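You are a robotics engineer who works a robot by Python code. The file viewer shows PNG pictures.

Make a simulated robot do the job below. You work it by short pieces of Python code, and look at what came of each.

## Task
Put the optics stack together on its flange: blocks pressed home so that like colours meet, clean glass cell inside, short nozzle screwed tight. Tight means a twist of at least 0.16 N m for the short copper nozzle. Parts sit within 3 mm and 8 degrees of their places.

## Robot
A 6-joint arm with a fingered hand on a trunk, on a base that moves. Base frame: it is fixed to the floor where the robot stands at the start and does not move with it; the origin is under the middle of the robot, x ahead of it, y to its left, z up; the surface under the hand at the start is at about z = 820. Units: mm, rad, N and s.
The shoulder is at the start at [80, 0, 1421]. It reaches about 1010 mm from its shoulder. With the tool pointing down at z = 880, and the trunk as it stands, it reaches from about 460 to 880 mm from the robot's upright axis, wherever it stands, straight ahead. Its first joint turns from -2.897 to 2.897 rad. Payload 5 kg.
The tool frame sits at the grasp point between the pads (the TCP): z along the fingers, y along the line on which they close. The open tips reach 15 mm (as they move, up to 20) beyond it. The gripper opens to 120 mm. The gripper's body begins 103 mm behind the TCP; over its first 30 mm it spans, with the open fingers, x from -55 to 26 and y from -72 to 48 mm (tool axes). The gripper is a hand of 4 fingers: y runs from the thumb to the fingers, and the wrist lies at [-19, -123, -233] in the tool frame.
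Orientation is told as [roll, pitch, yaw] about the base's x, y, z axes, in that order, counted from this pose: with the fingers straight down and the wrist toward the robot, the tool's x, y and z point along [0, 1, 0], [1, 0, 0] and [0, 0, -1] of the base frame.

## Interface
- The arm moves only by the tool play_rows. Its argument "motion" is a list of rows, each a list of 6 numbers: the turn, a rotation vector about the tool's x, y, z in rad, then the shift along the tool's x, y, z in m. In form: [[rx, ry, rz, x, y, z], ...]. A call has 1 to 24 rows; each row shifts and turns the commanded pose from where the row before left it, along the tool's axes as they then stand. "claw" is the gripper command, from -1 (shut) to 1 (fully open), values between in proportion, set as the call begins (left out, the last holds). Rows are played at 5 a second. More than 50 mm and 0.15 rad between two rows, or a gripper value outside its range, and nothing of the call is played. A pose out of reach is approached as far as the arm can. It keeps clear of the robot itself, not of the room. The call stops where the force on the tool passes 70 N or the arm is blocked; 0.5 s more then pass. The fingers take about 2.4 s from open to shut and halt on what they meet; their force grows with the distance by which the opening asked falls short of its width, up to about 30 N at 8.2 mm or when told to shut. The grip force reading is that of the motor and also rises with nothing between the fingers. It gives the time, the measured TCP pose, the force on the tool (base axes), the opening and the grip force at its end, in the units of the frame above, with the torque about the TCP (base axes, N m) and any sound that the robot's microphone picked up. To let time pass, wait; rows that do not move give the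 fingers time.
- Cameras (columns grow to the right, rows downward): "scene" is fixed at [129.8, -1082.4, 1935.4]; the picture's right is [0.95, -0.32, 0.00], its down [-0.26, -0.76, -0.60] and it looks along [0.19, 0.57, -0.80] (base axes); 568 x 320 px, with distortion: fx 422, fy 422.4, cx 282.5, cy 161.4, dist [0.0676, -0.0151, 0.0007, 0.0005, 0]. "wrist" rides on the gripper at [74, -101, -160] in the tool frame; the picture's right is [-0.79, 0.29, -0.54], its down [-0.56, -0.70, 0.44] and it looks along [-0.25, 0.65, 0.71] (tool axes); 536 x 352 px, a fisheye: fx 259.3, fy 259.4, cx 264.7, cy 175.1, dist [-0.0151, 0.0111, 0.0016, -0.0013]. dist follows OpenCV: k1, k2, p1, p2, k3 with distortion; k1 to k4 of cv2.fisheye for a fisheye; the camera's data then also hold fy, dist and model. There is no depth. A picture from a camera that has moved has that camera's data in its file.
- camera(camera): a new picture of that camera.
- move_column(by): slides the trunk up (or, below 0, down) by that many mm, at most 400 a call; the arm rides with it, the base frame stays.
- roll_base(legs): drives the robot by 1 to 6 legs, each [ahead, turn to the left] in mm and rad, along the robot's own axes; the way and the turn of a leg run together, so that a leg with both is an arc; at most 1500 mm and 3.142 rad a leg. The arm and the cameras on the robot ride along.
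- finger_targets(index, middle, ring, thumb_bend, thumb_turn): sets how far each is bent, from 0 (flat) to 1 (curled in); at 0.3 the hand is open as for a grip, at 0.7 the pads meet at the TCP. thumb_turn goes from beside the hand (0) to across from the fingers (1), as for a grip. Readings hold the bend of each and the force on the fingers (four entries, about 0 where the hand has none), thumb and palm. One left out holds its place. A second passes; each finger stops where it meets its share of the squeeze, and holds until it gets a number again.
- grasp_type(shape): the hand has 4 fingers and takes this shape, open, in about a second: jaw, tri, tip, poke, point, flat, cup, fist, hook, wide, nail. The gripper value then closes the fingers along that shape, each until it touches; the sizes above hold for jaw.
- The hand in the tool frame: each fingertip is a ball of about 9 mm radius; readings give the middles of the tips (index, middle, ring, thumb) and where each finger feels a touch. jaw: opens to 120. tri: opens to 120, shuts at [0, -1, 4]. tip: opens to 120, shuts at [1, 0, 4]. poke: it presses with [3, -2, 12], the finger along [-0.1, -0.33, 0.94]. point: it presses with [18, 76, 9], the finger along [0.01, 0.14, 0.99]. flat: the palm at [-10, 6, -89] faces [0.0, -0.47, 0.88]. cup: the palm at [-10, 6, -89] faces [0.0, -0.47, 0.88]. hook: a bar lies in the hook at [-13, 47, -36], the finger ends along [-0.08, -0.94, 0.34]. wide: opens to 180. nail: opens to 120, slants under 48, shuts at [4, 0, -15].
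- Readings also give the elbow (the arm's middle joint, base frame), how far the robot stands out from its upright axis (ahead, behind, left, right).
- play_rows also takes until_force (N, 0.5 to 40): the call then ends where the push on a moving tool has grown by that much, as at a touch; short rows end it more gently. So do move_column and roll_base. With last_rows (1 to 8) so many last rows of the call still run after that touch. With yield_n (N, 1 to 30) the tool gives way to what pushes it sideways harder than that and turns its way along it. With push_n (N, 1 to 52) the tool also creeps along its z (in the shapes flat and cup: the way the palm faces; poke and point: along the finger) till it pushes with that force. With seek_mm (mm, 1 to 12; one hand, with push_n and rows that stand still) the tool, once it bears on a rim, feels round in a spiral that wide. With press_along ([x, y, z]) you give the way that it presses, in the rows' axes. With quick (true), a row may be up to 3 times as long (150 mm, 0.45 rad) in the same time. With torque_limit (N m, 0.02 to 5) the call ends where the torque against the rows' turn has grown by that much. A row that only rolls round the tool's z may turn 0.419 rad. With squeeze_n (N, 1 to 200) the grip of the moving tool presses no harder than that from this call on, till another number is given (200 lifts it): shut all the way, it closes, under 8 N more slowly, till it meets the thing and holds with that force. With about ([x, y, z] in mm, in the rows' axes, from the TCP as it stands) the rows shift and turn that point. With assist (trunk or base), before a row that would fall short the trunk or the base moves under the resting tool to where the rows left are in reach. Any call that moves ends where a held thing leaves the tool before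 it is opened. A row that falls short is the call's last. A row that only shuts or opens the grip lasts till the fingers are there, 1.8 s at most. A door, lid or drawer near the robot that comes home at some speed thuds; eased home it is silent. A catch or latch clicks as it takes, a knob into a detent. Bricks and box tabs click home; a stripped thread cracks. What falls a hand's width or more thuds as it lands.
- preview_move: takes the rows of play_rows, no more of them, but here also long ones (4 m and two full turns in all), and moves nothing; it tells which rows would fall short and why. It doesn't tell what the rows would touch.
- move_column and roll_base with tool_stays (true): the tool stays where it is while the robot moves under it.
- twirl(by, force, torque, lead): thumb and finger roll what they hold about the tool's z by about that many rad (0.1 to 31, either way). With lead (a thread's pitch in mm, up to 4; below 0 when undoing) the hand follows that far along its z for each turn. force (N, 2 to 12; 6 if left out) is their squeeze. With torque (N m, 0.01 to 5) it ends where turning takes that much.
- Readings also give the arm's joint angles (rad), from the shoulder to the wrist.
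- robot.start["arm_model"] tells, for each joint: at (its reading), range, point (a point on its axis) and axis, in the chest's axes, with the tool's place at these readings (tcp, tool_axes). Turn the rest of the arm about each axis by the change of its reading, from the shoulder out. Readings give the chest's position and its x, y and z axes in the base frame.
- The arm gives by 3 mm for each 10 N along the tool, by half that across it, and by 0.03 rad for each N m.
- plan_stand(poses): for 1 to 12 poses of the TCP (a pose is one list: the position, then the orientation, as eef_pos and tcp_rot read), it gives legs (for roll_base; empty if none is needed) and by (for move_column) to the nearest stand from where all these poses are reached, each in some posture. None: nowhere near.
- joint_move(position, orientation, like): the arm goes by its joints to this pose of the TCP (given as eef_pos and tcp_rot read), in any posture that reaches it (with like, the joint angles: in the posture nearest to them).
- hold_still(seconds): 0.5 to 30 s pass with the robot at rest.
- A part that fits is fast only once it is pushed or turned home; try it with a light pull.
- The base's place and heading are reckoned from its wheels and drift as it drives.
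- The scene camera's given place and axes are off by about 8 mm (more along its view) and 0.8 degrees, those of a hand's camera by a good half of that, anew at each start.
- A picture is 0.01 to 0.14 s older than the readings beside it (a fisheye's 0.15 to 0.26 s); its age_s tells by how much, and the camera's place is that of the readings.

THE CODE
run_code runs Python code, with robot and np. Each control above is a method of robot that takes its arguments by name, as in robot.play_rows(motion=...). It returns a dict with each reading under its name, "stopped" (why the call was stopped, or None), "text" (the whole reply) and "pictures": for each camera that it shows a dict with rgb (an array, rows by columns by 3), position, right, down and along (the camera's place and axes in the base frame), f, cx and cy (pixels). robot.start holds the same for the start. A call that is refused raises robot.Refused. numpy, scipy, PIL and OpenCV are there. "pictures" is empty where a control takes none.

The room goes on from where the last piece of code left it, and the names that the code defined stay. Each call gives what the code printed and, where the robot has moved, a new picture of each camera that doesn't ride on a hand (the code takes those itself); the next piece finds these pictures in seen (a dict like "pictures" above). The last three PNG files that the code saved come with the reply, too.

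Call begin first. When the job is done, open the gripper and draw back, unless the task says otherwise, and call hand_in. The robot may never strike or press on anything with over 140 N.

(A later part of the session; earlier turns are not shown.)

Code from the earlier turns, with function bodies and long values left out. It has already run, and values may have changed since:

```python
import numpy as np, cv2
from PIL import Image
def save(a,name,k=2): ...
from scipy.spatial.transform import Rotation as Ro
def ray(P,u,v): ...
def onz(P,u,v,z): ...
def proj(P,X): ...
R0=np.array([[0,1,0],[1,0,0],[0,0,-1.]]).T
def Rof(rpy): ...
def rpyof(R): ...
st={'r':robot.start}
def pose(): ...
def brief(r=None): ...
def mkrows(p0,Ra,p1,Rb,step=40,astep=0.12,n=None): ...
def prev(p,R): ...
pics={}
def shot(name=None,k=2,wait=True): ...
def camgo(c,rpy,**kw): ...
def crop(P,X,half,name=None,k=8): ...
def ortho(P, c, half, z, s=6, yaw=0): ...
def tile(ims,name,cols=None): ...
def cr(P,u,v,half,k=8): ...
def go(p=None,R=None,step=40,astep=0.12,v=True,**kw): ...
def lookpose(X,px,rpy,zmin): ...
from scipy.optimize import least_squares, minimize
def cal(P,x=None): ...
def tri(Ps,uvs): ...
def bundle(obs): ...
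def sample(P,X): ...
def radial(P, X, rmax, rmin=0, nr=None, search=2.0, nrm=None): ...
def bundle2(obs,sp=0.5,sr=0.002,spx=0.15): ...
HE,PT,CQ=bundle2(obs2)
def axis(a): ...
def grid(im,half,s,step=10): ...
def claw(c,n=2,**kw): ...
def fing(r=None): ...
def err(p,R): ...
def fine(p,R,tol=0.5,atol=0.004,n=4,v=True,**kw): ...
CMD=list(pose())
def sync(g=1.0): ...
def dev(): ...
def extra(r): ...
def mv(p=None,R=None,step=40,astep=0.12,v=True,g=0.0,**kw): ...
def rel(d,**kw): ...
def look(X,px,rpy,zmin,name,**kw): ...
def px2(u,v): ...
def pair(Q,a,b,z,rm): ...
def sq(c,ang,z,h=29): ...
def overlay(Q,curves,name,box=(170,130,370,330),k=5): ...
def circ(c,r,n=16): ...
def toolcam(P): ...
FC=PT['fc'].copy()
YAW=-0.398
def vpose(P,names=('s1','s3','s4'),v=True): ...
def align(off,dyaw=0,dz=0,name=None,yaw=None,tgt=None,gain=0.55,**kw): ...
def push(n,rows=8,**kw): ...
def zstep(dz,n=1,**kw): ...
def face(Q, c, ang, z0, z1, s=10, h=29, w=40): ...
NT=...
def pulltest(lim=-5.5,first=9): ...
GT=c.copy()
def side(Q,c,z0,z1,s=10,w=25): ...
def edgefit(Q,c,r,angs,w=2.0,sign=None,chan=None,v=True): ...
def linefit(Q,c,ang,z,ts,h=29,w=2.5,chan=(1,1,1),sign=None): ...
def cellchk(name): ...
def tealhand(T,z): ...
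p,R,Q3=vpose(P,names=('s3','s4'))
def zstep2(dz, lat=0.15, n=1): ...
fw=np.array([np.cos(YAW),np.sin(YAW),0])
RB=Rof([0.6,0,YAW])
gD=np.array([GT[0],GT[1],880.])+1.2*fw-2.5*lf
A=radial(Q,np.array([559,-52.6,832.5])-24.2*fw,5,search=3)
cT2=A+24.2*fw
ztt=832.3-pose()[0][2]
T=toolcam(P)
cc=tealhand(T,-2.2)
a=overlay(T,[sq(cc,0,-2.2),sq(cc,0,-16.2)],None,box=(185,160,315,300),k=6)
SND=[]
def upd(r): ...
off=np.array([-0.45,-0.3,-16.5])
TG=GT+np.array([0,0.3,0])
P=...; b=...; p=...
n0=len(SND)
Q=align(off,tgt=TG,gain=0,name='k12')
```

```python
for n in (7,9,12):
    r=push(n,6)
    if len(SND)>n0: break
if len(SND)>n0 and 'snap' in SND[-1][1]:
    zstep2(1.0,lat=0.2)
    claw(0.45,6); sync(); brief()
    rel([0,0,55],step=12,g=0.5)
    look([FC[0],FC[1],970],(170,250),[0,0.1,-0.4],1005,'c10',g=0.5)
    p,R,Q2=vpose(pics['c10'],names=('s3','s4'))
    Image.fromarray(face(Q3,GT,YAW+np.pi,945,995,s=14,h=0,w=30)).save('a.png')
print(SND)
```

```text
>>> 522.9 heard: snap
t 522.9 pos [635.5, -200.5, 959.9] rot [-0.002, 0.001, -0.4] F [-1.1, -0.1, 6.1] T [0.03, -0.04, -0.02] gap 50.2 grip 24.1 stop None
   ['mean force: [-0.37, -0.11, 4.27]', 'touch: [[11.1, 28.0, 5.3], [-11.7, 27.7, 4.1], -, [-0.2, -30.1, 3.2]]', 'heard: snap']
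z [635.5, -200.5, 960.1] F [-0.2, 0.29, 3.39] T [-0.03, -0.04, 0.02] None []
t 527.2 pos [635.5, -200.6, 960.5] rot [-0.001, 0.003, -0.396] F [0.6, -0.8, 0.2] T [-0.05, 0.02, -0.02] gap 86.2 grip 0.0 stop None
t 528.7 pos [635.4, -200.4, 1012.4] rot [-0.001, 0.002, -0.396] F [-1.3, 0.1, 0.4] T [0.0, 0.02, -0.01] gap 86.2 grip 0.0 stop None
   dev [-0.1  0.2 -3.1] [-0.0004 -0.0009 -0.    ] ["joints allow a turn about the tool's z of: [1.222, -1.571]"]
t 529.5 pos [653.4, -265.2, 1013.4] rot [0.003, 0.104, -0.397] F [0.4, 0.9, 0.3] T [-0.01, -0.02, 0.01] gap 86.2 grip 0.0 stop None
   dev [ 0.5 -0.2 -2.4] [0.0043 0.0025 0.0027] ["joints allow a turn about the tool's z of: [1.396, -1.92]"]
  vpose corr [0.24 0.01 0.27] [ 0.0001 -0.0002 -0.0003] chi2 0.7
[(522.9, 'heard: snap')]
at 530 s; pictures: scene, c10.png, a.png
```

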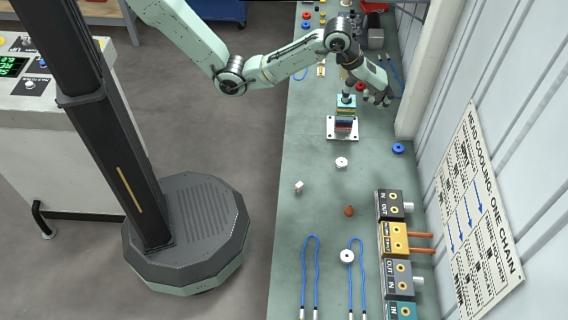

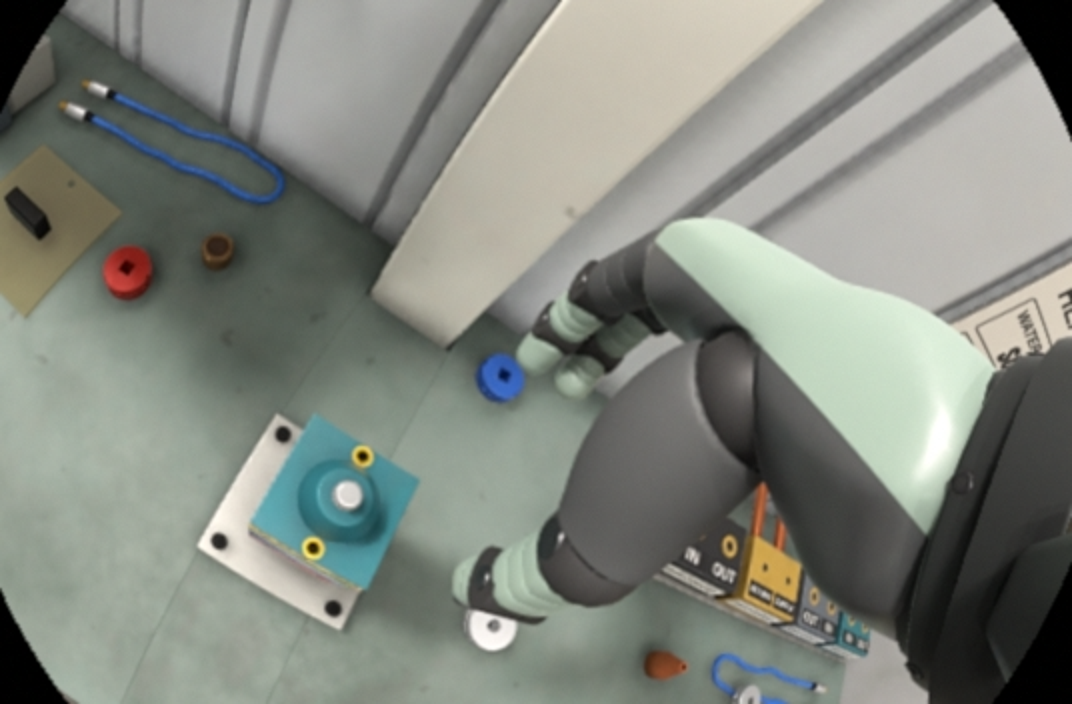

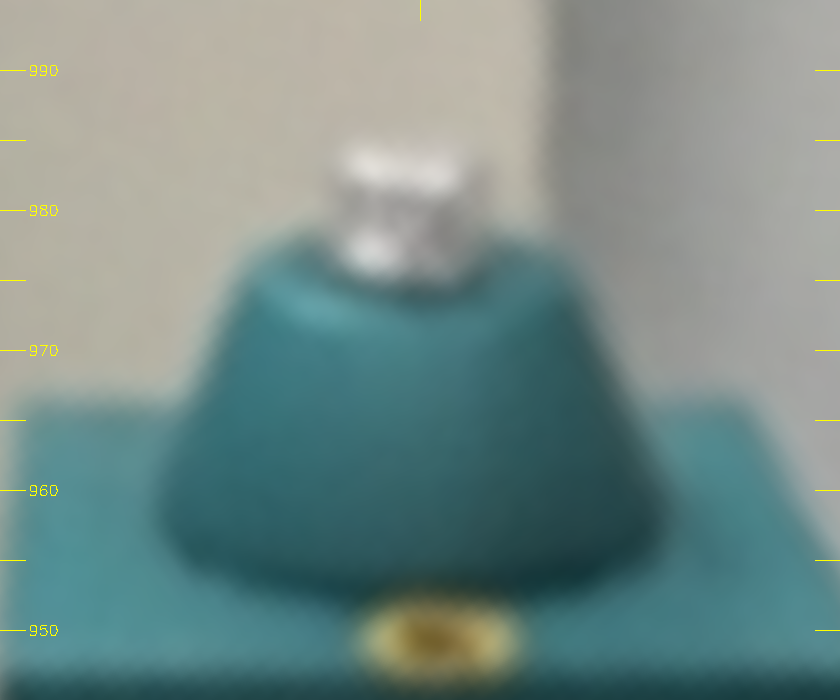

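```python
STUD,_=edgefit(Q2,np.array([*GT[:2],983.5]),5.5,np.radians(np.arange(-80,81,10)),chan=(1,0,0),sign=-1)
print(pair(Q2,(363,456),(313,548),957.7,5))
mv([560,-380,1015],[0,0,-0.6],step=30,g=0.5)
claw(-0.1,3)
mv([NT[0],NT[1],915],[0,0,-0.75],step=25,g=0.5)
mv([NT[0],NT[1],880],step=12,g=0.5)
P=shot('n1'); Q=cal(P); fing()
K2=cal(pics['k2'])
tile([overlay(Q,[circ([NT[0],NT[1],818.5],13.7),circ([NT[0],NT[1],832],13.7),circ(NT,5)],None,box=(200,190,300,290),k=7),side(K2,NT,800,870,s=10,w=25)],'a.png')
```

```text
circle [ 633.23 -200.21    5.6 ] rms 0.09
(array([ 633.61086713, -200.59993088,  957.7       ]), np.float64(-0.39566076360312613), np.float64(48.23179547716436))
t 531.4 pos [556.7, -381.8, 1016.9] rot [0.001, -0.005, -0.607] F [0.4, 0.9, -1.5] T [0.0, 0.0, -0.01] gap 86.2 grip 0.0 stop None
   dev [-3.3 -1.8  1.9] [-0.002  -0.0047 -0.007 ] ["joints allow a turn about the tool's z of: [1.396, -1.396]"]
t 534.9 pos [517.8, -518.4, 915.7] rot [0.001, 0.005, -0.748] F [-0.1, 0.6, 0.0] T [0.02, 0.0, 0.0] gap 53.1 grip 0.0 stop None
   dev [-1.4 -1.6  0.7] [0.0041 0.003  0.002 ] ["joints allow a turn about the tool's z of: [1.92, -1.222]"]
t 535.9 pos [521.2, -516.8, 878.8] rot [-0.001, 0.003, -0.748] F [0.9, 0.4, -0.1] T [0.04, -0.02, 0.02] gap 53.1 grip 0.1 stop None
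   dev [ 2.  -0.  -1.2] [-0.0008  0.0014  0.001 ] ["joints allow a turn about the tool's z of: [1.745, -1.222]"]
gap 53.1 grip 0.1 bend [0.52, 0.52, 0.95, 0.53, 1.0] ff [0.0, 0.0, 0.1, 0.0, 0.1, 0.0] tips [[10.5, 35.4, 5.5], [-10.8, 35.8, 4.0], [-33.4, -7.7, -66.2], [-0.1, -36.6, 4.1]] []
at 536 s; pictures: scene, n1.png, a.png
```

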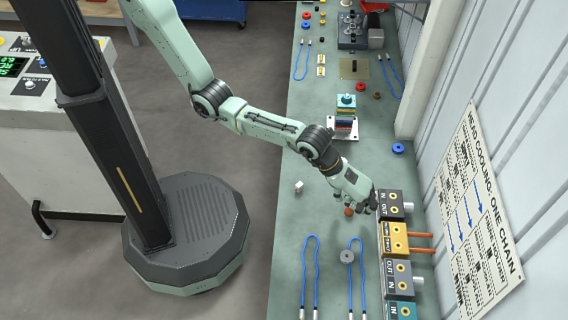

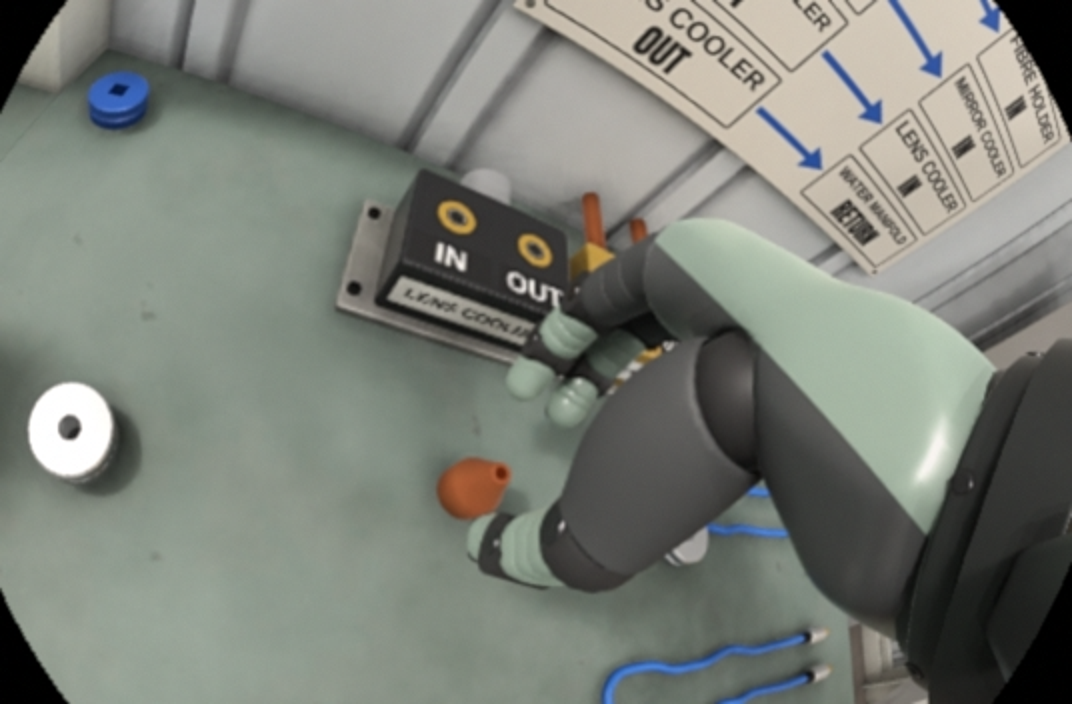

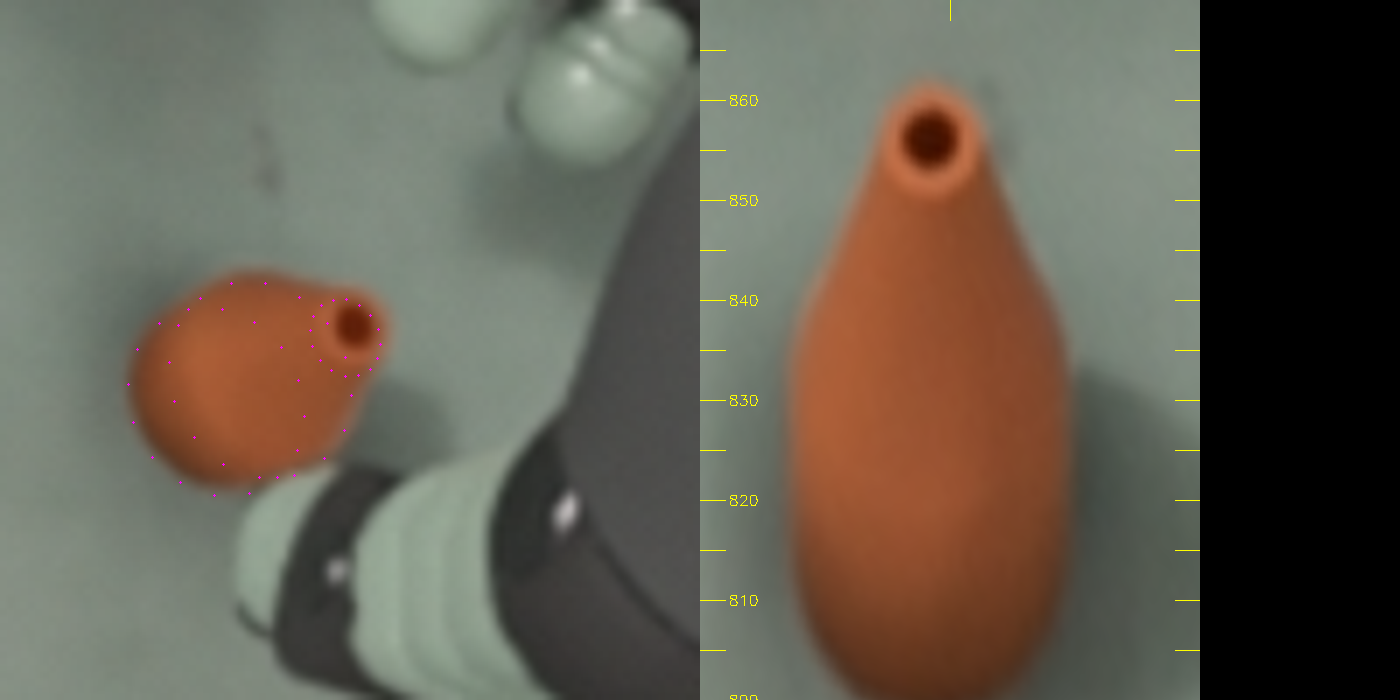

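```python
vs=[(CQ['w1'],(453,519)),(CQ['w2'],(385,541)),(CQ['v2'],(526,423)),(cal(pics['k1']),(110,258)),(K2,(104,194)),(Q,(501,473)),(cal(pics['k3']),(111,266))]
uv=[proj(q,radial(q,onz(q,*px2(*p),855.5),4,search=1))[0] for q,p in vs]
NT=tri([v[0] for v in vs],uv); print(NT,[(onz(v[0],*u,NT[2])-NT)[:2].round(1) for v,u in zip(vs,uv)])
n1=onz(Q,*uv[5],NT[2]); g0=(NT+n1)/2-1.8*np.array([np.cos(-.75),np.sin(-.75),0])-0.8*np.array([-np.sin(-.75),np.cos(-.75),0])
claw(-0.25,3)
mv([g0[0],g0[1],843],step=6)
rel([0,0,-12],step=1.5,until_force=2.2); fing()
rel([0,0,0.8])
P=shot('n2'); zn=NT[2]-pose()[0][2]; T=toolcam(P); print(zn,radial(T,[2,1,zn],4,search=4))
claw(-1,10,squeeze_n=10); brief(); fing()
P=shot('n3'); T=toolcam(P); tipH=radial(T,[2,1,zn],4,search=4); print(tipH)
tile([overlay(toolcam(pics[k]),[circ(tipH,5),circ(tipH-[0,0,37],14),circ(tipH-[0,0,23],14)],None,box=(220,185,310,275),k=8) for k in('n2','n3')],'a.png')
```

```text
[ 519.36325139 -516.15191139  856.75568398] [array([0.2, 0.2]), array([-0.5, -0.2]), array([-0.2,  0.2]), array([-0.1, -0.8]), array([-0.2,  1.4]), array([ 0.6, -0.9]), array([-0.1, -0.1])]
t 539.4 pos [516.2, -514.3, 843.1] rot [-0.001, 0.003, -0.748] F [-0.1, -0.2, 0.7] T [0.0, 0.04, -0.01] gap 44.6 grip 0.0 stop None
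   dev [-1.6  1.7  0.1] [-0.0004  0.0007  0.0005] ["joints allow a turn about the tool's z of: [1.571, -1.047]"]
t 541.4 pos [517.3, -514.0, 835.5] rot [-0.001, 0.003, -0.748] F [-0.1, 0.2, 0.9] T [0.0, 0.01, 0.02] gap 46.0 grip 0.1 stop stopped in row 8: the force on the tool changed by as much as was asked; the commanded pose now lies on the row's line, as far along as the tool got
   dev [-0.5  2.   4.5] [-0.0004  0.0007  0.0005] ["joints allow a turn about the tool's z of: [1.571, -1.047]", "stopped in row 8: the force on the tool changed by as much as was asked; the commanded pose now lies on the row's line, as far along as the tool got"]
gap 46.0 grip 0.1 bend [0.55, 0.55, 0.95, 0.55, 1.0] ff [0.2, 0.0, 0.1, 0.0, 0.1, 0.0] tips [[9.9, 31.1, 3.7], [-10.8, 31.9, 3.9], [-33.3, -7.8, -64.8], [0.1, -32.6, 3.4]] []
t 541.8 pos [518.4, -515.2, 836.1] rot [-0.001, 0.003, -0.748] F [0.0, 0.5, 0.6] T [0.04, 0.0, -0.01] gap 45.8 grip 0.1 stop None
   dev [ 1.1 -1.2 -0.2] [-0.  0.  0.] ["joints allow a turn about the tool's z of: [1.571, -1.047]"]
20.655683983337553 [ 1.42846985  0.63565216 20.65568398]
t 545.5 pos [518.4, -515.2, 836.2] rot [-0.001, 0.003, -0.748] F [0.1, -0.3, 0.4] T [-0.02, -0.02, 0.0] gap 21.3 grip 7.3 stop None
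gap 21.3 grip 7.3 bend [0.64, 0.64, 1.0, 0.63, 1.0] ff [2.2, 3.6, 0.0, 0.1, 5.6, 0.0] tips [[10.7, 19.5, 4.7], [-11.4, 17.7, 3.9], [-32.7, -5.5, -78.3], [1.2, -20.3, 2.2]] [('touch', [[7.3, 12.9, 4.0], [-7.1, 11.8, 3.6], None, [1.2, -11.7, 3.3]])]
[ 0.44018555  1.20944824 20.65568398]
at 546 s; pictures: scene, n2.png, n3.png, a.png
```

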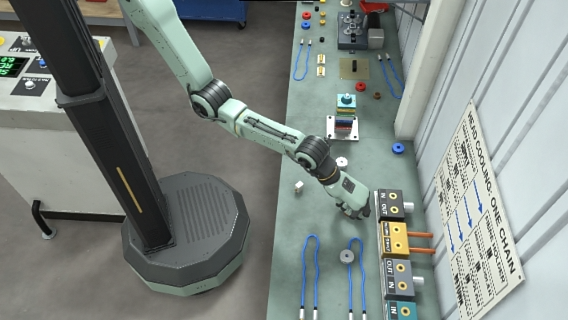

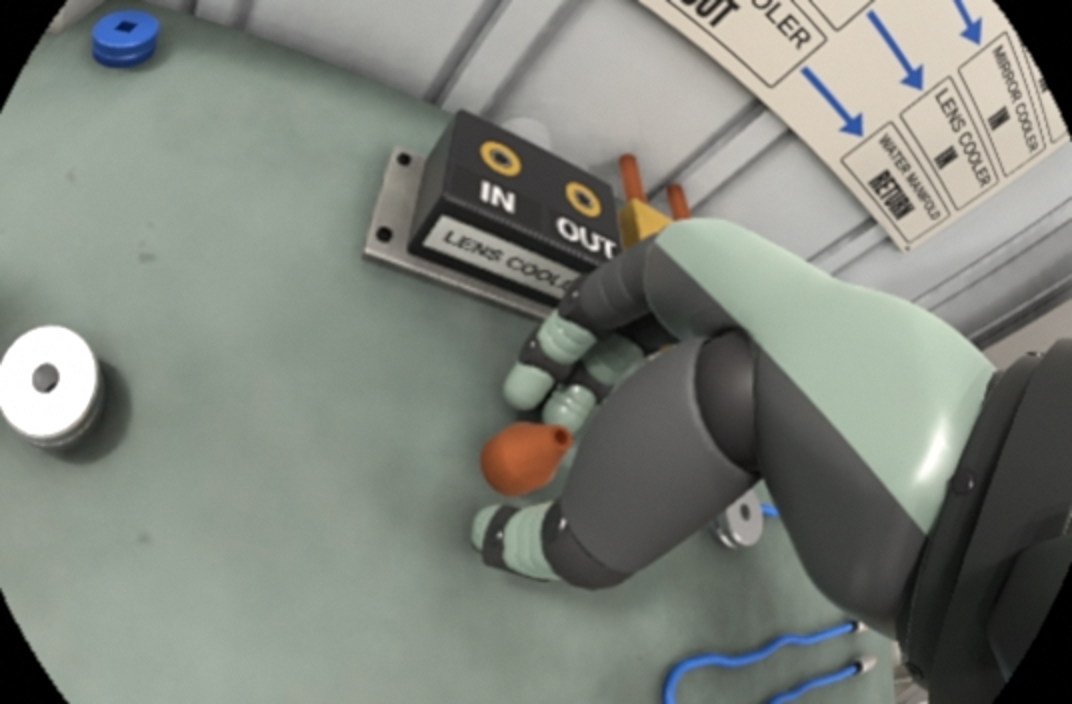

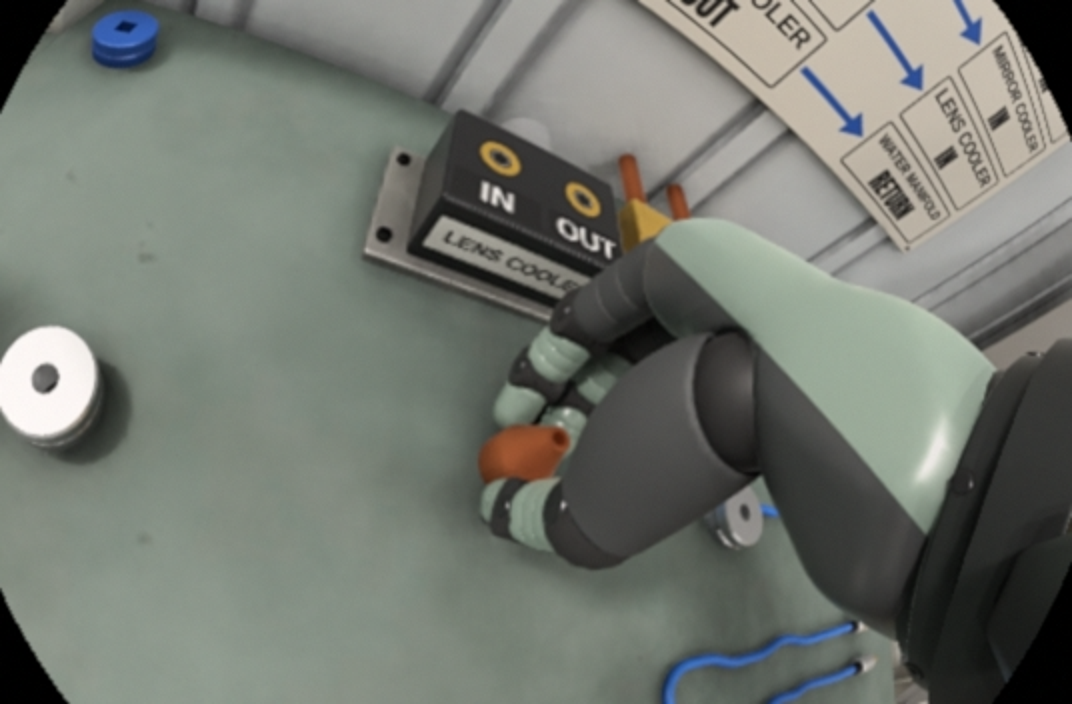

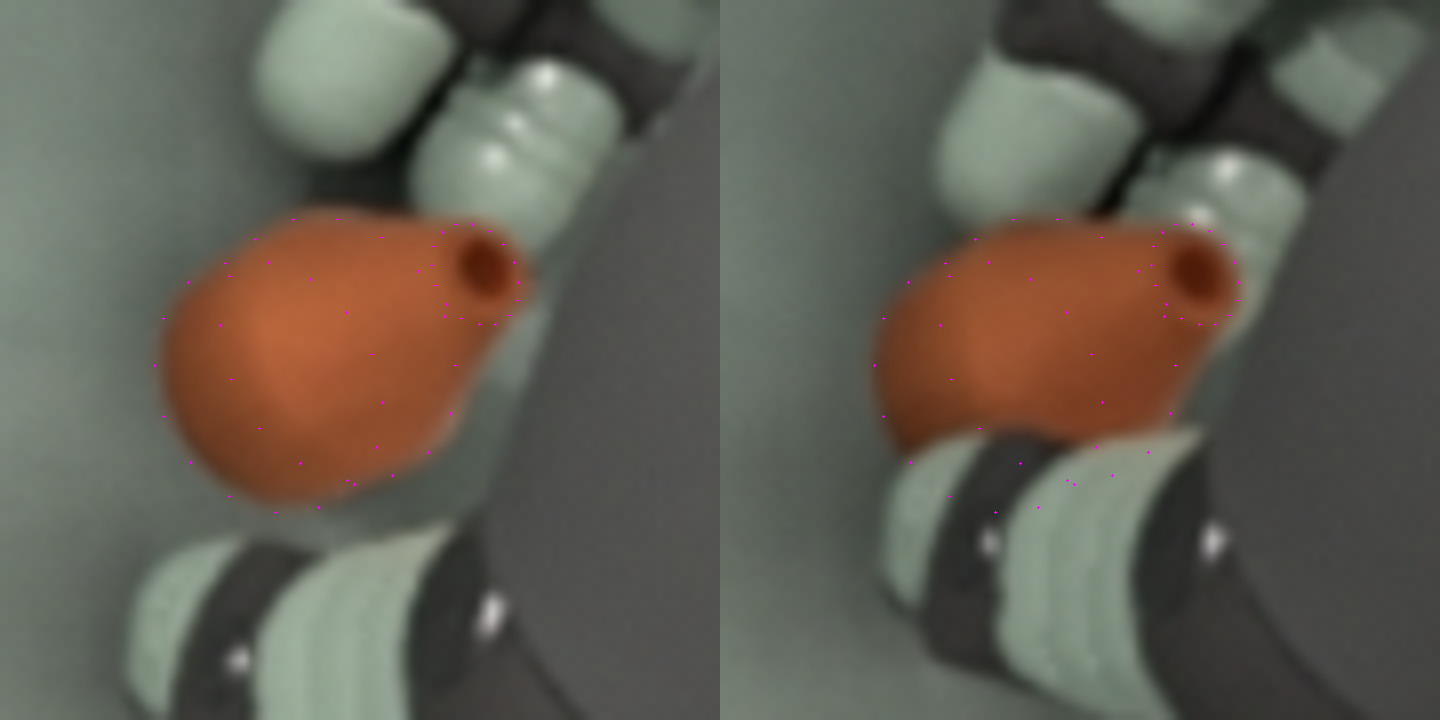

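```python
claw(-1,3,squeeze_n=12); fing()
rel([0,0,10],step=4); rel([0,0,30],step=10); fing()
P=shot('n4'); T=toolcam(P); tipH=radial(T,tipH,4,search=3); print(tipH,extra(st['r'])[0])
mv([520,-480,1030],step=25)
r=upd(robot.move_column(by=60,tool_stays=True)); sync()
YN=0.2
mv([GT[0],GT[1],1035],[0,0,YN],step=25,astep=0.1,g=0.6)
mv([GT[0],GT[1]-1,1015],step=8,g=0.5)
P=shot('n5'); T=toolcam(P); tipH=radial(T,tipH,4,search=3); print(tipH); fing(); print(st['r']['joint angles'])
Q=cal(P)
tile([overlay(T,[circ(tipH,5),circ(tipH-[0,0,37.5],14),circ(tipH-[0,0,23],14)],None,box=(200,185,310,295),k=7),overlay(Q,[circ([*GT[:2],983.5],6),sq(GT,YAW,957.7)]+[circ(PT[s],5) for s in('s1','s2','s3','s4')],None,box=(140,190,290,330),k=5)],'a.png')
```

```text
gap 21.1 grip 8.7 bend [0.64, 0.64, 1.0, 0.63, 1.0] ff [2.6, 3.4, 0.0, 0.1, 6.3, 0.0] tips [[10.7, 19.5, 4.7], [-12.4, 17.8, 4.5], [-32.7, -5.5, -78.3], [1.2, -20.3, 2.2]] [('touch', [[6.6, 13.5, 4.0], [-9.0, 10.6, 3.8], None, [0.4, -13.7, 2.8]])]
t 547.8 pos [518.6, -514.6, 846.8] rot [-0.001, 0.003, -0.748] F [-0.3, 0.0, -1.2] T [0.0, -0.01, 0.01] gap 19.7 grip 12.3 stop None
   dev [ 1.3 -0.6  0.5] [-0.  0.  0.] ['touch: [[6.8, 13.0, 4.6], [-9.1, 11.9, 5.0], -, [0.2, -12.8, 3.0]]', "joints allow a turn about the tool's z of: [1.571, -1.047]"]
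t 548.8 pos [518.6, -512.9, 876.7] rot [-0.001, 0.003, -0.748] F [-0.9, -0.9, 0.0] T [0.0, -0.01, -0.02] gap 19.6 grip 12.1 stop None
   dev [1.3 1.1 0.4] [-0.  0.  0.] ['touch: [[6.7, 12.7, 4.9], [-8.2, 11.1, 3.4], -, [1.3, -13.1, 2.7]]', "joints allow a turn about the tool's z of: [1.745, -1.222]"]
gap 19.6 grip 12.1 bend [0.64, 0.65, 1.0, 0.63, 1.0] ff [4.7, 6.3, 0.1, 0.0, 10.5, 0.0] tips [[11.4, 18.6, 4.5], [-10.7, 17.1, 4.3], [-32.7, -5.5, -78.3], [0.1, -19.1, 2.9]] [('touch', [[6.7, 12.7, 4.9], [-8.2, 11.1, 3.4], None, [1.3, -13.1, 2.7]])]
[ 0.4713623   1.2895874  20.65568398] mean force: [0.18, -0.24, -1.04]
t 551.1 pos [522.5, -481.0, 1030.9] rot [-0.004, -0.001, -0.749] F [0.7, 0.1, -0.8] T [0.02, 0.01, 0.02] gap 19.1 grip 12.2 stop None
   dev [ 2.5 -1.   0.9] [-0.0049 -0.0009 -0.001 ] ['touch: [[7.4, 13.3, 4.7], [-9.3, 10.6, 4.5], -, [0.8, -13.5, 3.2]]', "joints allow a turn about the tool's z of: [1.571, -1.92]"]
t 555.9 pos [632.8, -201.6, 1034.9] rot [-0.003, -0.004, 0.205] F [0.3, 0.3, -1.5] T [-0.03, 0.01, 0.0] gap 19.1 grip 12.4 stop None
   dev [-1.1 -0.8 -0.1] [-0.0021 -0.0045  0.005 ] ['touch: [[6.1, 13.1, 3.8], [-8.3, 11.9, 4.3], -, [0.4, -12.7, 2.9]]', "joints allow a turn about the tool's z of: [1.92, -1.047]"]
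t 556.8 pos [635.4, -201.6, 1016.4] rot [0.0, -0.003, 0.202] F [0.2, -0.7, -0.5] T [0.02, 0.0, 0.02] gap 19.1 grip 12.2 stop None
   dev [1.5 0.2 1.4] [ 0.0019 -0.0002 -0.001 ] ['touch: [[7.0, 12.2, 4.2], [-8.2, 10.9, 3.8], -, [1.0, -13.0, 3.1]]', "joints allow a turn about the tool's z of: [2.094, -1.222]"]
[ 0.35531845  1.48225975 20.65568398]
gap 19.1 grip 12.5 bend [0.64, 0.65, 1.0, 0.63, 1.0] ff [5.0, 7.7, 0.1, 0.0, 11.1, 0.0] tips [[11.4, 18.6, 4.5], [-10.6, 17.0, 4.2], [-32.7, -5.5, -78.3], [0.2, -19.3, 2.3]] [('touch', [[7.2, 12.2, 3.7], [-8.6, 10.7, 3.9], None, [1.2, -12.9, 3.0]])]
[0.51, 0.379, 0.0, 1.703, 0.407, -1.562, -0.606]
at 557 s; pictures: scene, n4.png, n5.png, a.png
```

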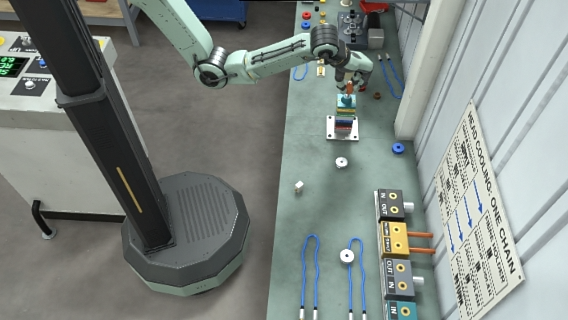

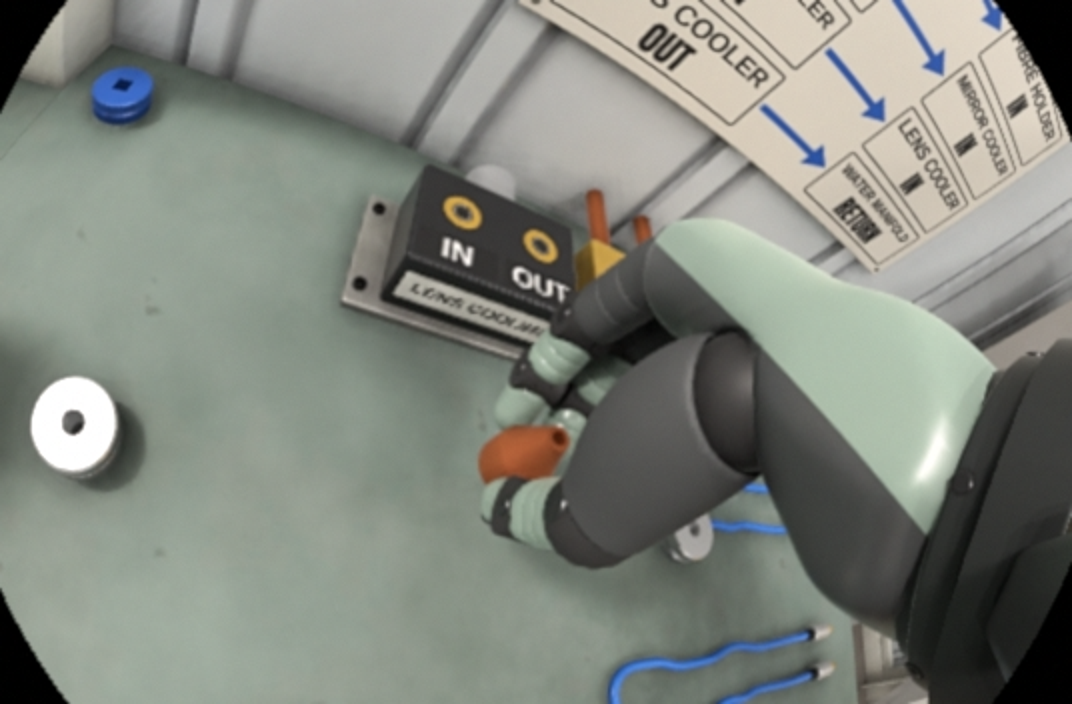

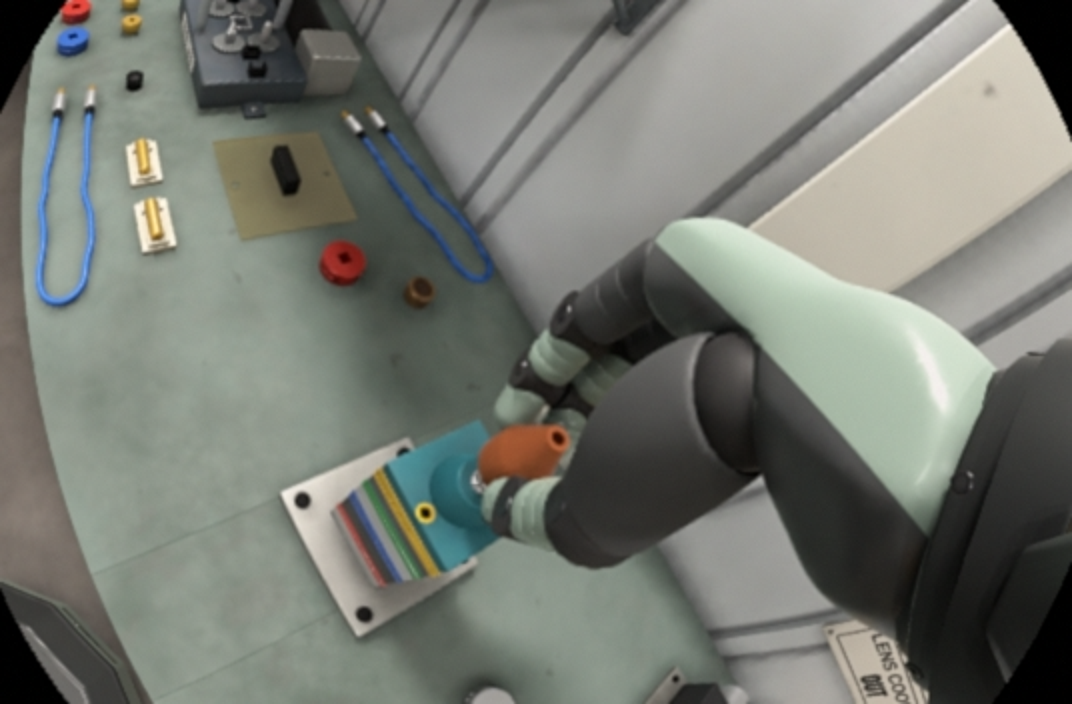

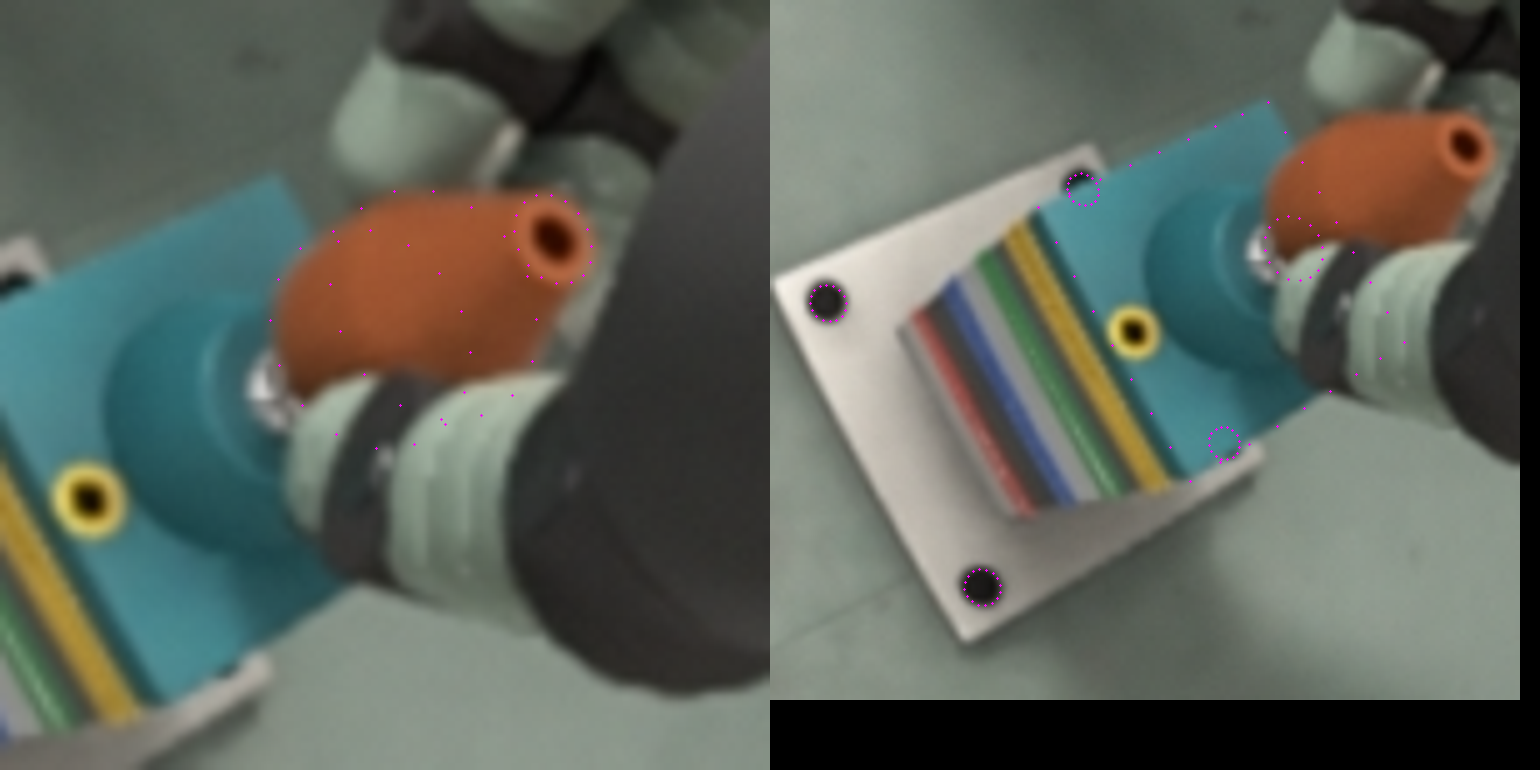

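```python
PT['yN']=radial(Q2,np.array([611.4,-191.25,957.7]),5); PT['yF']=radial(Q2,np.array([655.8,-209.95,957.7]),5); print(PT['yN'],PT['yF'])
def vpose(P,names=('s1','s3','s4'),v=True):
    Q=cal(P); uv=[];Xs=[]
    for n in names:
        X=radial(Q,PT[n],5 if n[0]=='y' else 7,search=2); uv.append(proj(Q,X)[0]); Xs.append(PT[n])
    def mk(e):
        Q2=dict(Q); Rr=Ro.from_rotvec(e[:3]).as_matrix(); tp=P['tp']
        Q2['position']=tp+Rr@(Q['position']-tp)+e[3:]
        for a in('right','down','along'): Q2[a]=Rr@Q[a]
        return Q2
    s=least_squares(lambda e:np.r_[(proj(mk(e),Xs)-np.array(uv)).ravel()/0.2,e[:3]/0.002,e[3:]/0.8],np.zeros(6),x_scale='jac')
    if v: print('  vpose corr',s.x[3:].round(2),s.x[:3].round(4),'chi2',round(float(np.sum(s.fun**2)),1))
    return P['tp']+s.x[3:],Ro.from_rotvec(s.x[:3]).as_matrix()@P['tR'],mk(s.x)
NM=('s3','s4','yN'); AX=np.array([633.6,-200.55,0]); off=np.array([0.7,1.0,-17.0])
align(off,yaw=YN,tgt=AX,gain=0.5,dz=-8,names=NM); align(off,yaw=YN,tgt=AX,gain=0.35,dz=-4,names=NM)
for i in range(6):
    P=shot(); p,R,Q=vpose(P,v=False,names=NM); b=p+R@R0.T@off
    if np.linalg.norm((AX-b)[:2])<0.8: print('ok',b); break
    align(off,yaw=YN,tgt=AX,gain=0.3,names=NM)
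CMD[0],CMD[1]=p,R
rel([0,0,-13],step=1.0,until_force=2.2); fing()
Q=align(off,yaw=YN,tgt=AX,gain=0,names=NM,name='n6'); T=toolcam(pics['n6']); print(radial(T,tipH,4,search=3))
Image.fromarray(np.array(cr(pics['n6'],255,235,45,10))).save('a.png')
```

```text
[ 611.3593811  -191.30574951  957.7       ] [ 655.85644226 -209.88931274  957.7       ]
  vpose corr [-0.42 -0.28 -0.65] [-0.0011 -0.0014 -0.0001] chi2 3.2
  part at [ 635.3 -200.7  999. ] err [-1.74  0.15] ang [ 0.0025  0.0047 -0.0019] F [-0.07, 0.08, -0.66]
  vpose corr [-0.18  0.47 -0.53] [-0.0007 -0.0013  0.0001] chi2 2.5
  part at [ 635.4 -198.8  990.1] err [-1.78 -1.7 ] ang [ 0.002   0.0047 -0.0021] F [-0.06, -0.28, -0.95]
  vpose corr [-0.15 -0.77 -0.46] [-0.0018 -0.0016 -0.0002] chi2 4.5
  part at [ 634.6 -200.7  985.5] err [-1.01  0.15] ang [ 0.0032  0.0049 -0.0018] F [-0.31, -0.27, -1.12]
  vpose corr [-0.16 -0.82 -0.38] [-0.0017 -0.0016 -0.0001] chi2 4.5
  part at [ 634.7 -200.7  985.6] err [-1.11  0.2 ] ang [ 0.0031  0.0049 -0.0019] F [0.08, 0.18, -0.92]
  vpose corr [-0.13  0.14 -0.32] [-0.0004 -0.0015 -0.0001] chi2 2.0
  part at [ 633.1 -199.8  986.1] err [ 0.49 -0.79] ang [-0.0049 -0.0027 -0.0029] F [0.29, 0.06, -1.13]
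  vpose corr [-0.15  0.16 -0.31] [-0.0004 -0.0015 -0.0001] chi2 2.3
  part at [ 633.1 -199.7  986.2] err [ 0.51 -0.81] ang [-0.0048 -0.0026 -0.0029] F [0.13, 0.02, -1.0]
  vpose corr [-0.15  0.16 -0.34] [-0.0006 -0.0015 -0.0001] chi2 2.2
  part at [ 633.1 -199.7  986.1] err [ 0.51 -0.82] ang [-0.0047 -0.0027 -0.0029] F [0.25, -0.11, -0.86]
ok [ 633.63603225 -200.25614727  986.23688224]
t 568.4 pos [633.2, -201.6, 1000.8] rot [0.001, -0.004, 0.195] F [-0.5, 0.0, 0.0] T [0.01, 0.04, 0.02] gap 18.6 grip 12.1 stop stopped in row 5: the force on the tool changed by as much as was asked; the commanded pose now lies on the row's line, as far along as the tool got
   dev [ 0.1 -0.2 10.6] [0.0016 0.0011 0.0002] ['touch: [[8.4, 11.6, 4.3], [-7.9, 10.4, 4.3], -, [0.8, -13.2, 4.3]]', "joints allow a turn about the tool's z of: [2.094, -1.396]", "stopped in row 5: the force on the tool changed by as much as was asked; the commanded pose now lies on the row's line, as far along as the tool got"]
gap 18.6 grip 12.1 bend [0.64, 0.65, 1.0, 0.63, 1.0] ff [4.5, 7.1, 0.0, 0.1, 11.3, 0.1] tips [[12.6, 18.1, 3.9], [-11.2, 17.1, 3.5], [-32.7, -5.5, -78.3], [1.4, -20.0, 3.8]] [('touch', [[8.4, 11.6, 4.3], [-7.9, 10.4, 4.3], None, [0.8, -13.2, 4.3]])]
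  vpose corr [-0.9  -0.25 -0.43] [-0.0007 -0.0009 -0.0002] chi2 3.4
  part at [ 632.9 -200.7  983.4] err [0.73 0.17] ang [-0.0011  0.0046  0.0052] F [-0.34, -0.13, 0.62]
[ 0.27891693  1.5142952  20.65568398]
at 569 s; pictures: scene, n6.png, a.png
```

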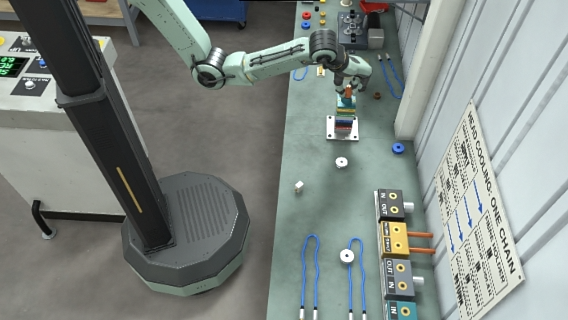

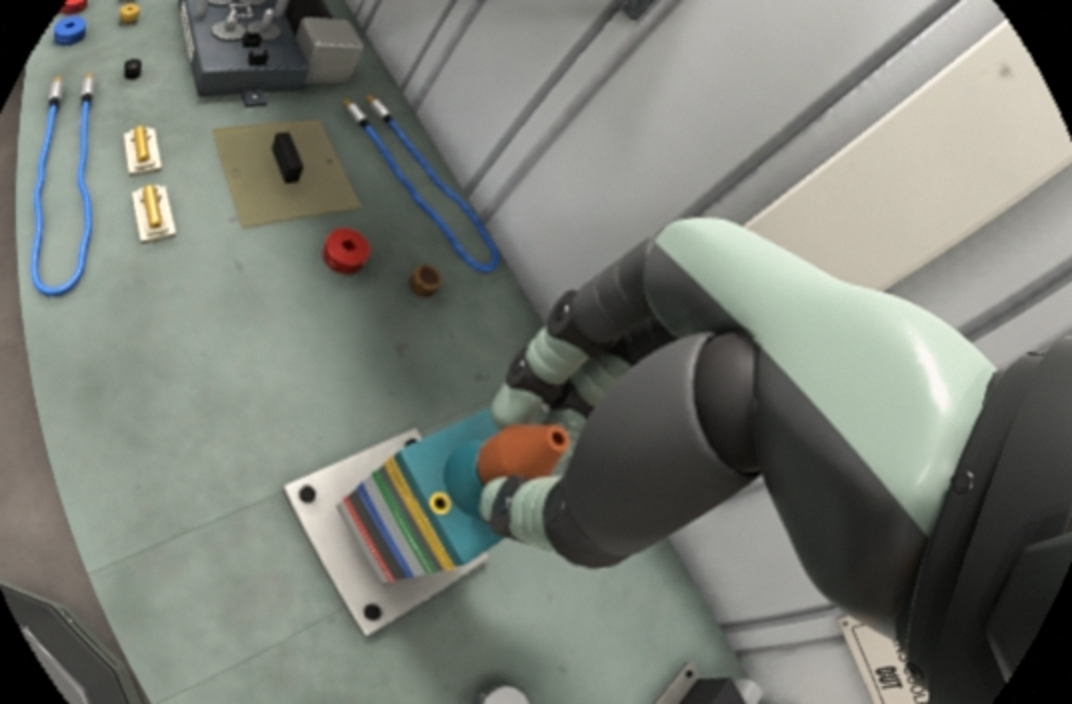

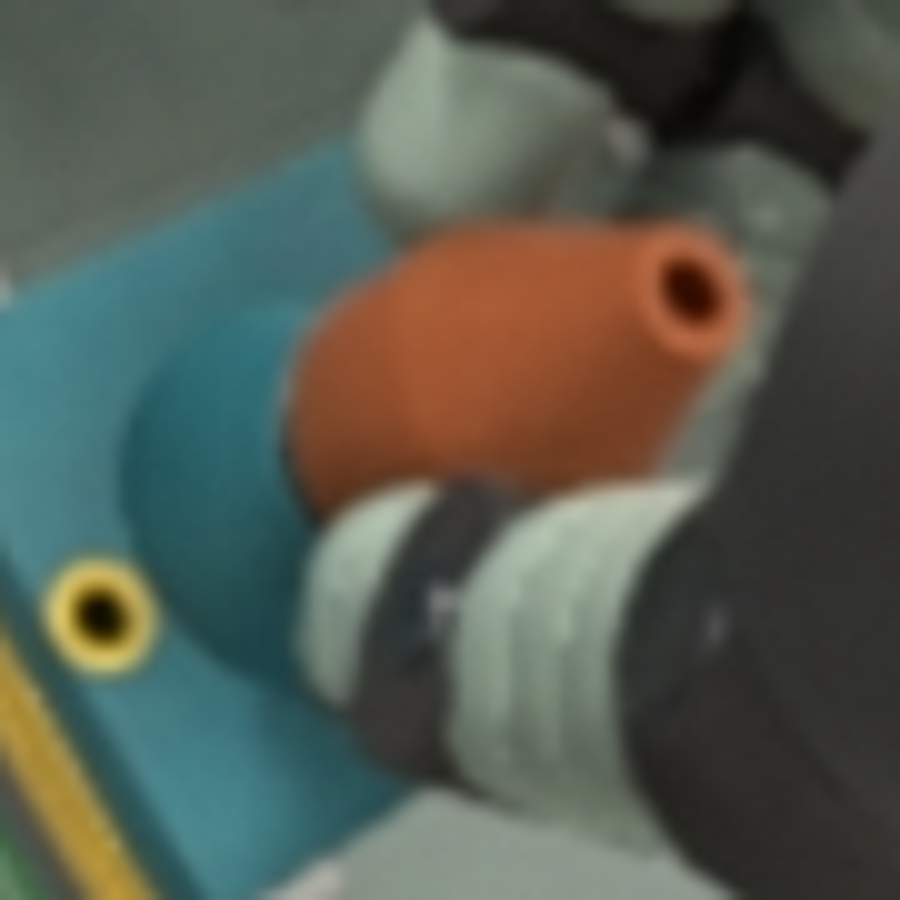

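```python
def slide(d,n=3,f=2.0,hold=4):
    dl=pose()[1].T@np.array([d[0],d[1],0])/1000/n
    r=upd(robot.play_rows(motion=[[0,0,0,float(dl[0]),float(dl[1]),0]]*n+[[0]*6]*hold,push_n=f)); sync()
    print('pos',r['eef_pos'],'F',r['mean force'],r['stopped']); return r
slide([0.9,0.2])
Q=align(off,yaw=YN,tgt=AX,gain=0,names=NM,name='n7'); T=toolcam(pics['n7']); print(radial(T,tipH,4,search=3))
```

```text
pos [633.6, -201.3, 1000.7] F [-0.92, -1.04, 0.66] None
  vpose corr [-0.89 -0.27 -0.6 ] [-0.0006 -0.0011 -0.0002] chi2 3.6
  part at [ 633.3 -200.3  983.2] err [ 0.32 -0.22] ang [-0.0012  0.0048  0.0052] F [-1.03, -1.87, 0.69]
[-1.77978516e-02  1.20106201e+00  2.06556840e+01]
at 571 s; pictures: scene, n7.png
```

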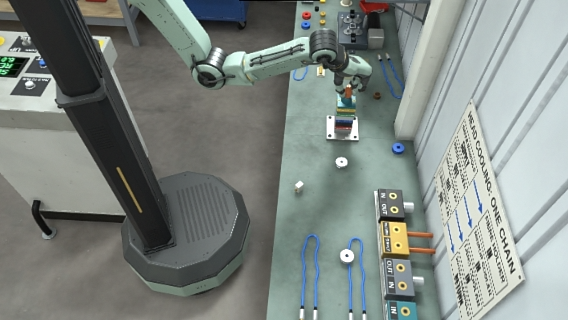

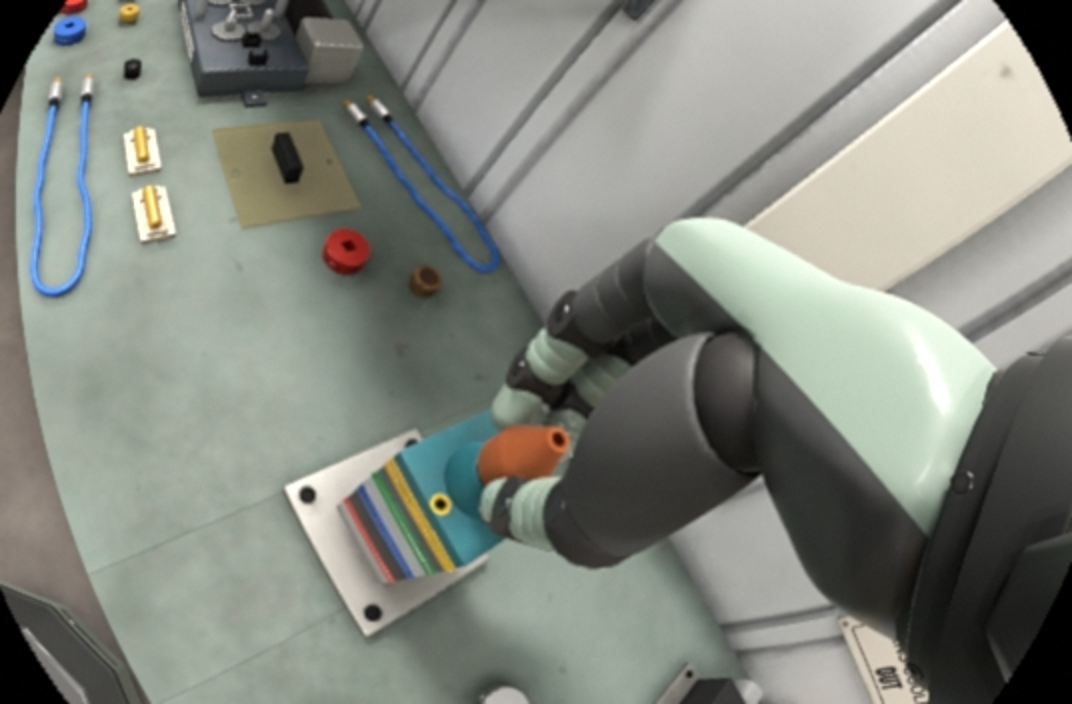

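```python
def turn(da,n=2,f=2.5,lat=0.2,tl=0.15,about=(1.0,0.5,0)):
    F=np.array(st['r'].get('mean force',st['r']['contact_force'])); d=np.array([*np.clip(lat*F[:2],-0.6,0.6),0]); dl=pose()[1].T@d/1000/n
    kw=dict(push_n=f) if f else {}
    r=upd(robot.play_rows(motion=[[0,0,da/n,float(dl[0]),float(dl[1]),0]]*n+[[0]*6]*3,about=list(about),torque_limit=tl,**kw)); sync()
    print('pos',r['eef_pos'],'yaw',r['tcp_rot'][2],'F',r.get('mean force',r['contact_force']),'T',r['torque'],r['stopped']); return r
turn(0.0,lat=0.3)
n0=len(SND)
for i in range(6):
    r=turn(0.2)
    if r['stopped'] or len(SND)>n0: break
P=shot('n8'); fing(); T=toolcam(P); print(radial(T,tipH,4,search=3))
```

```text
pos [633.4, -201.3, 1000.8] yaw 0.195 F [-0.46, -0.69, 1.37] T [0.01, 0.0, 0.01] None
   >>> 573.5 heard: pop
pos [633.0, -200.5, 999.9] yaw -0.005 F [0.27, 0.39, 1.38] T [0.0, -0.02, 0.03] None
gap 18.8 grip 12.6 bend [0.64, 0.65, 1.0, 0.63, 1.0] ff [5.8, 6.5, 0.0, 0.0, 11.2, 0.0] tips [[11.1, 16.8, 4.3], [-12.4, 16.6, 3.3], [-32.7, -5.5, -78.3], [1.6, -20.6, 4.5]] [('touch', [[7.8, 12.1, 4.1], [-8.7, 11.1, 4.2], None, [1.0, -13.2, 4.2]])]
[ 0.19622955  1.00613022 20.65568398]
at 574 s; pictures: scene, n8.png
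```

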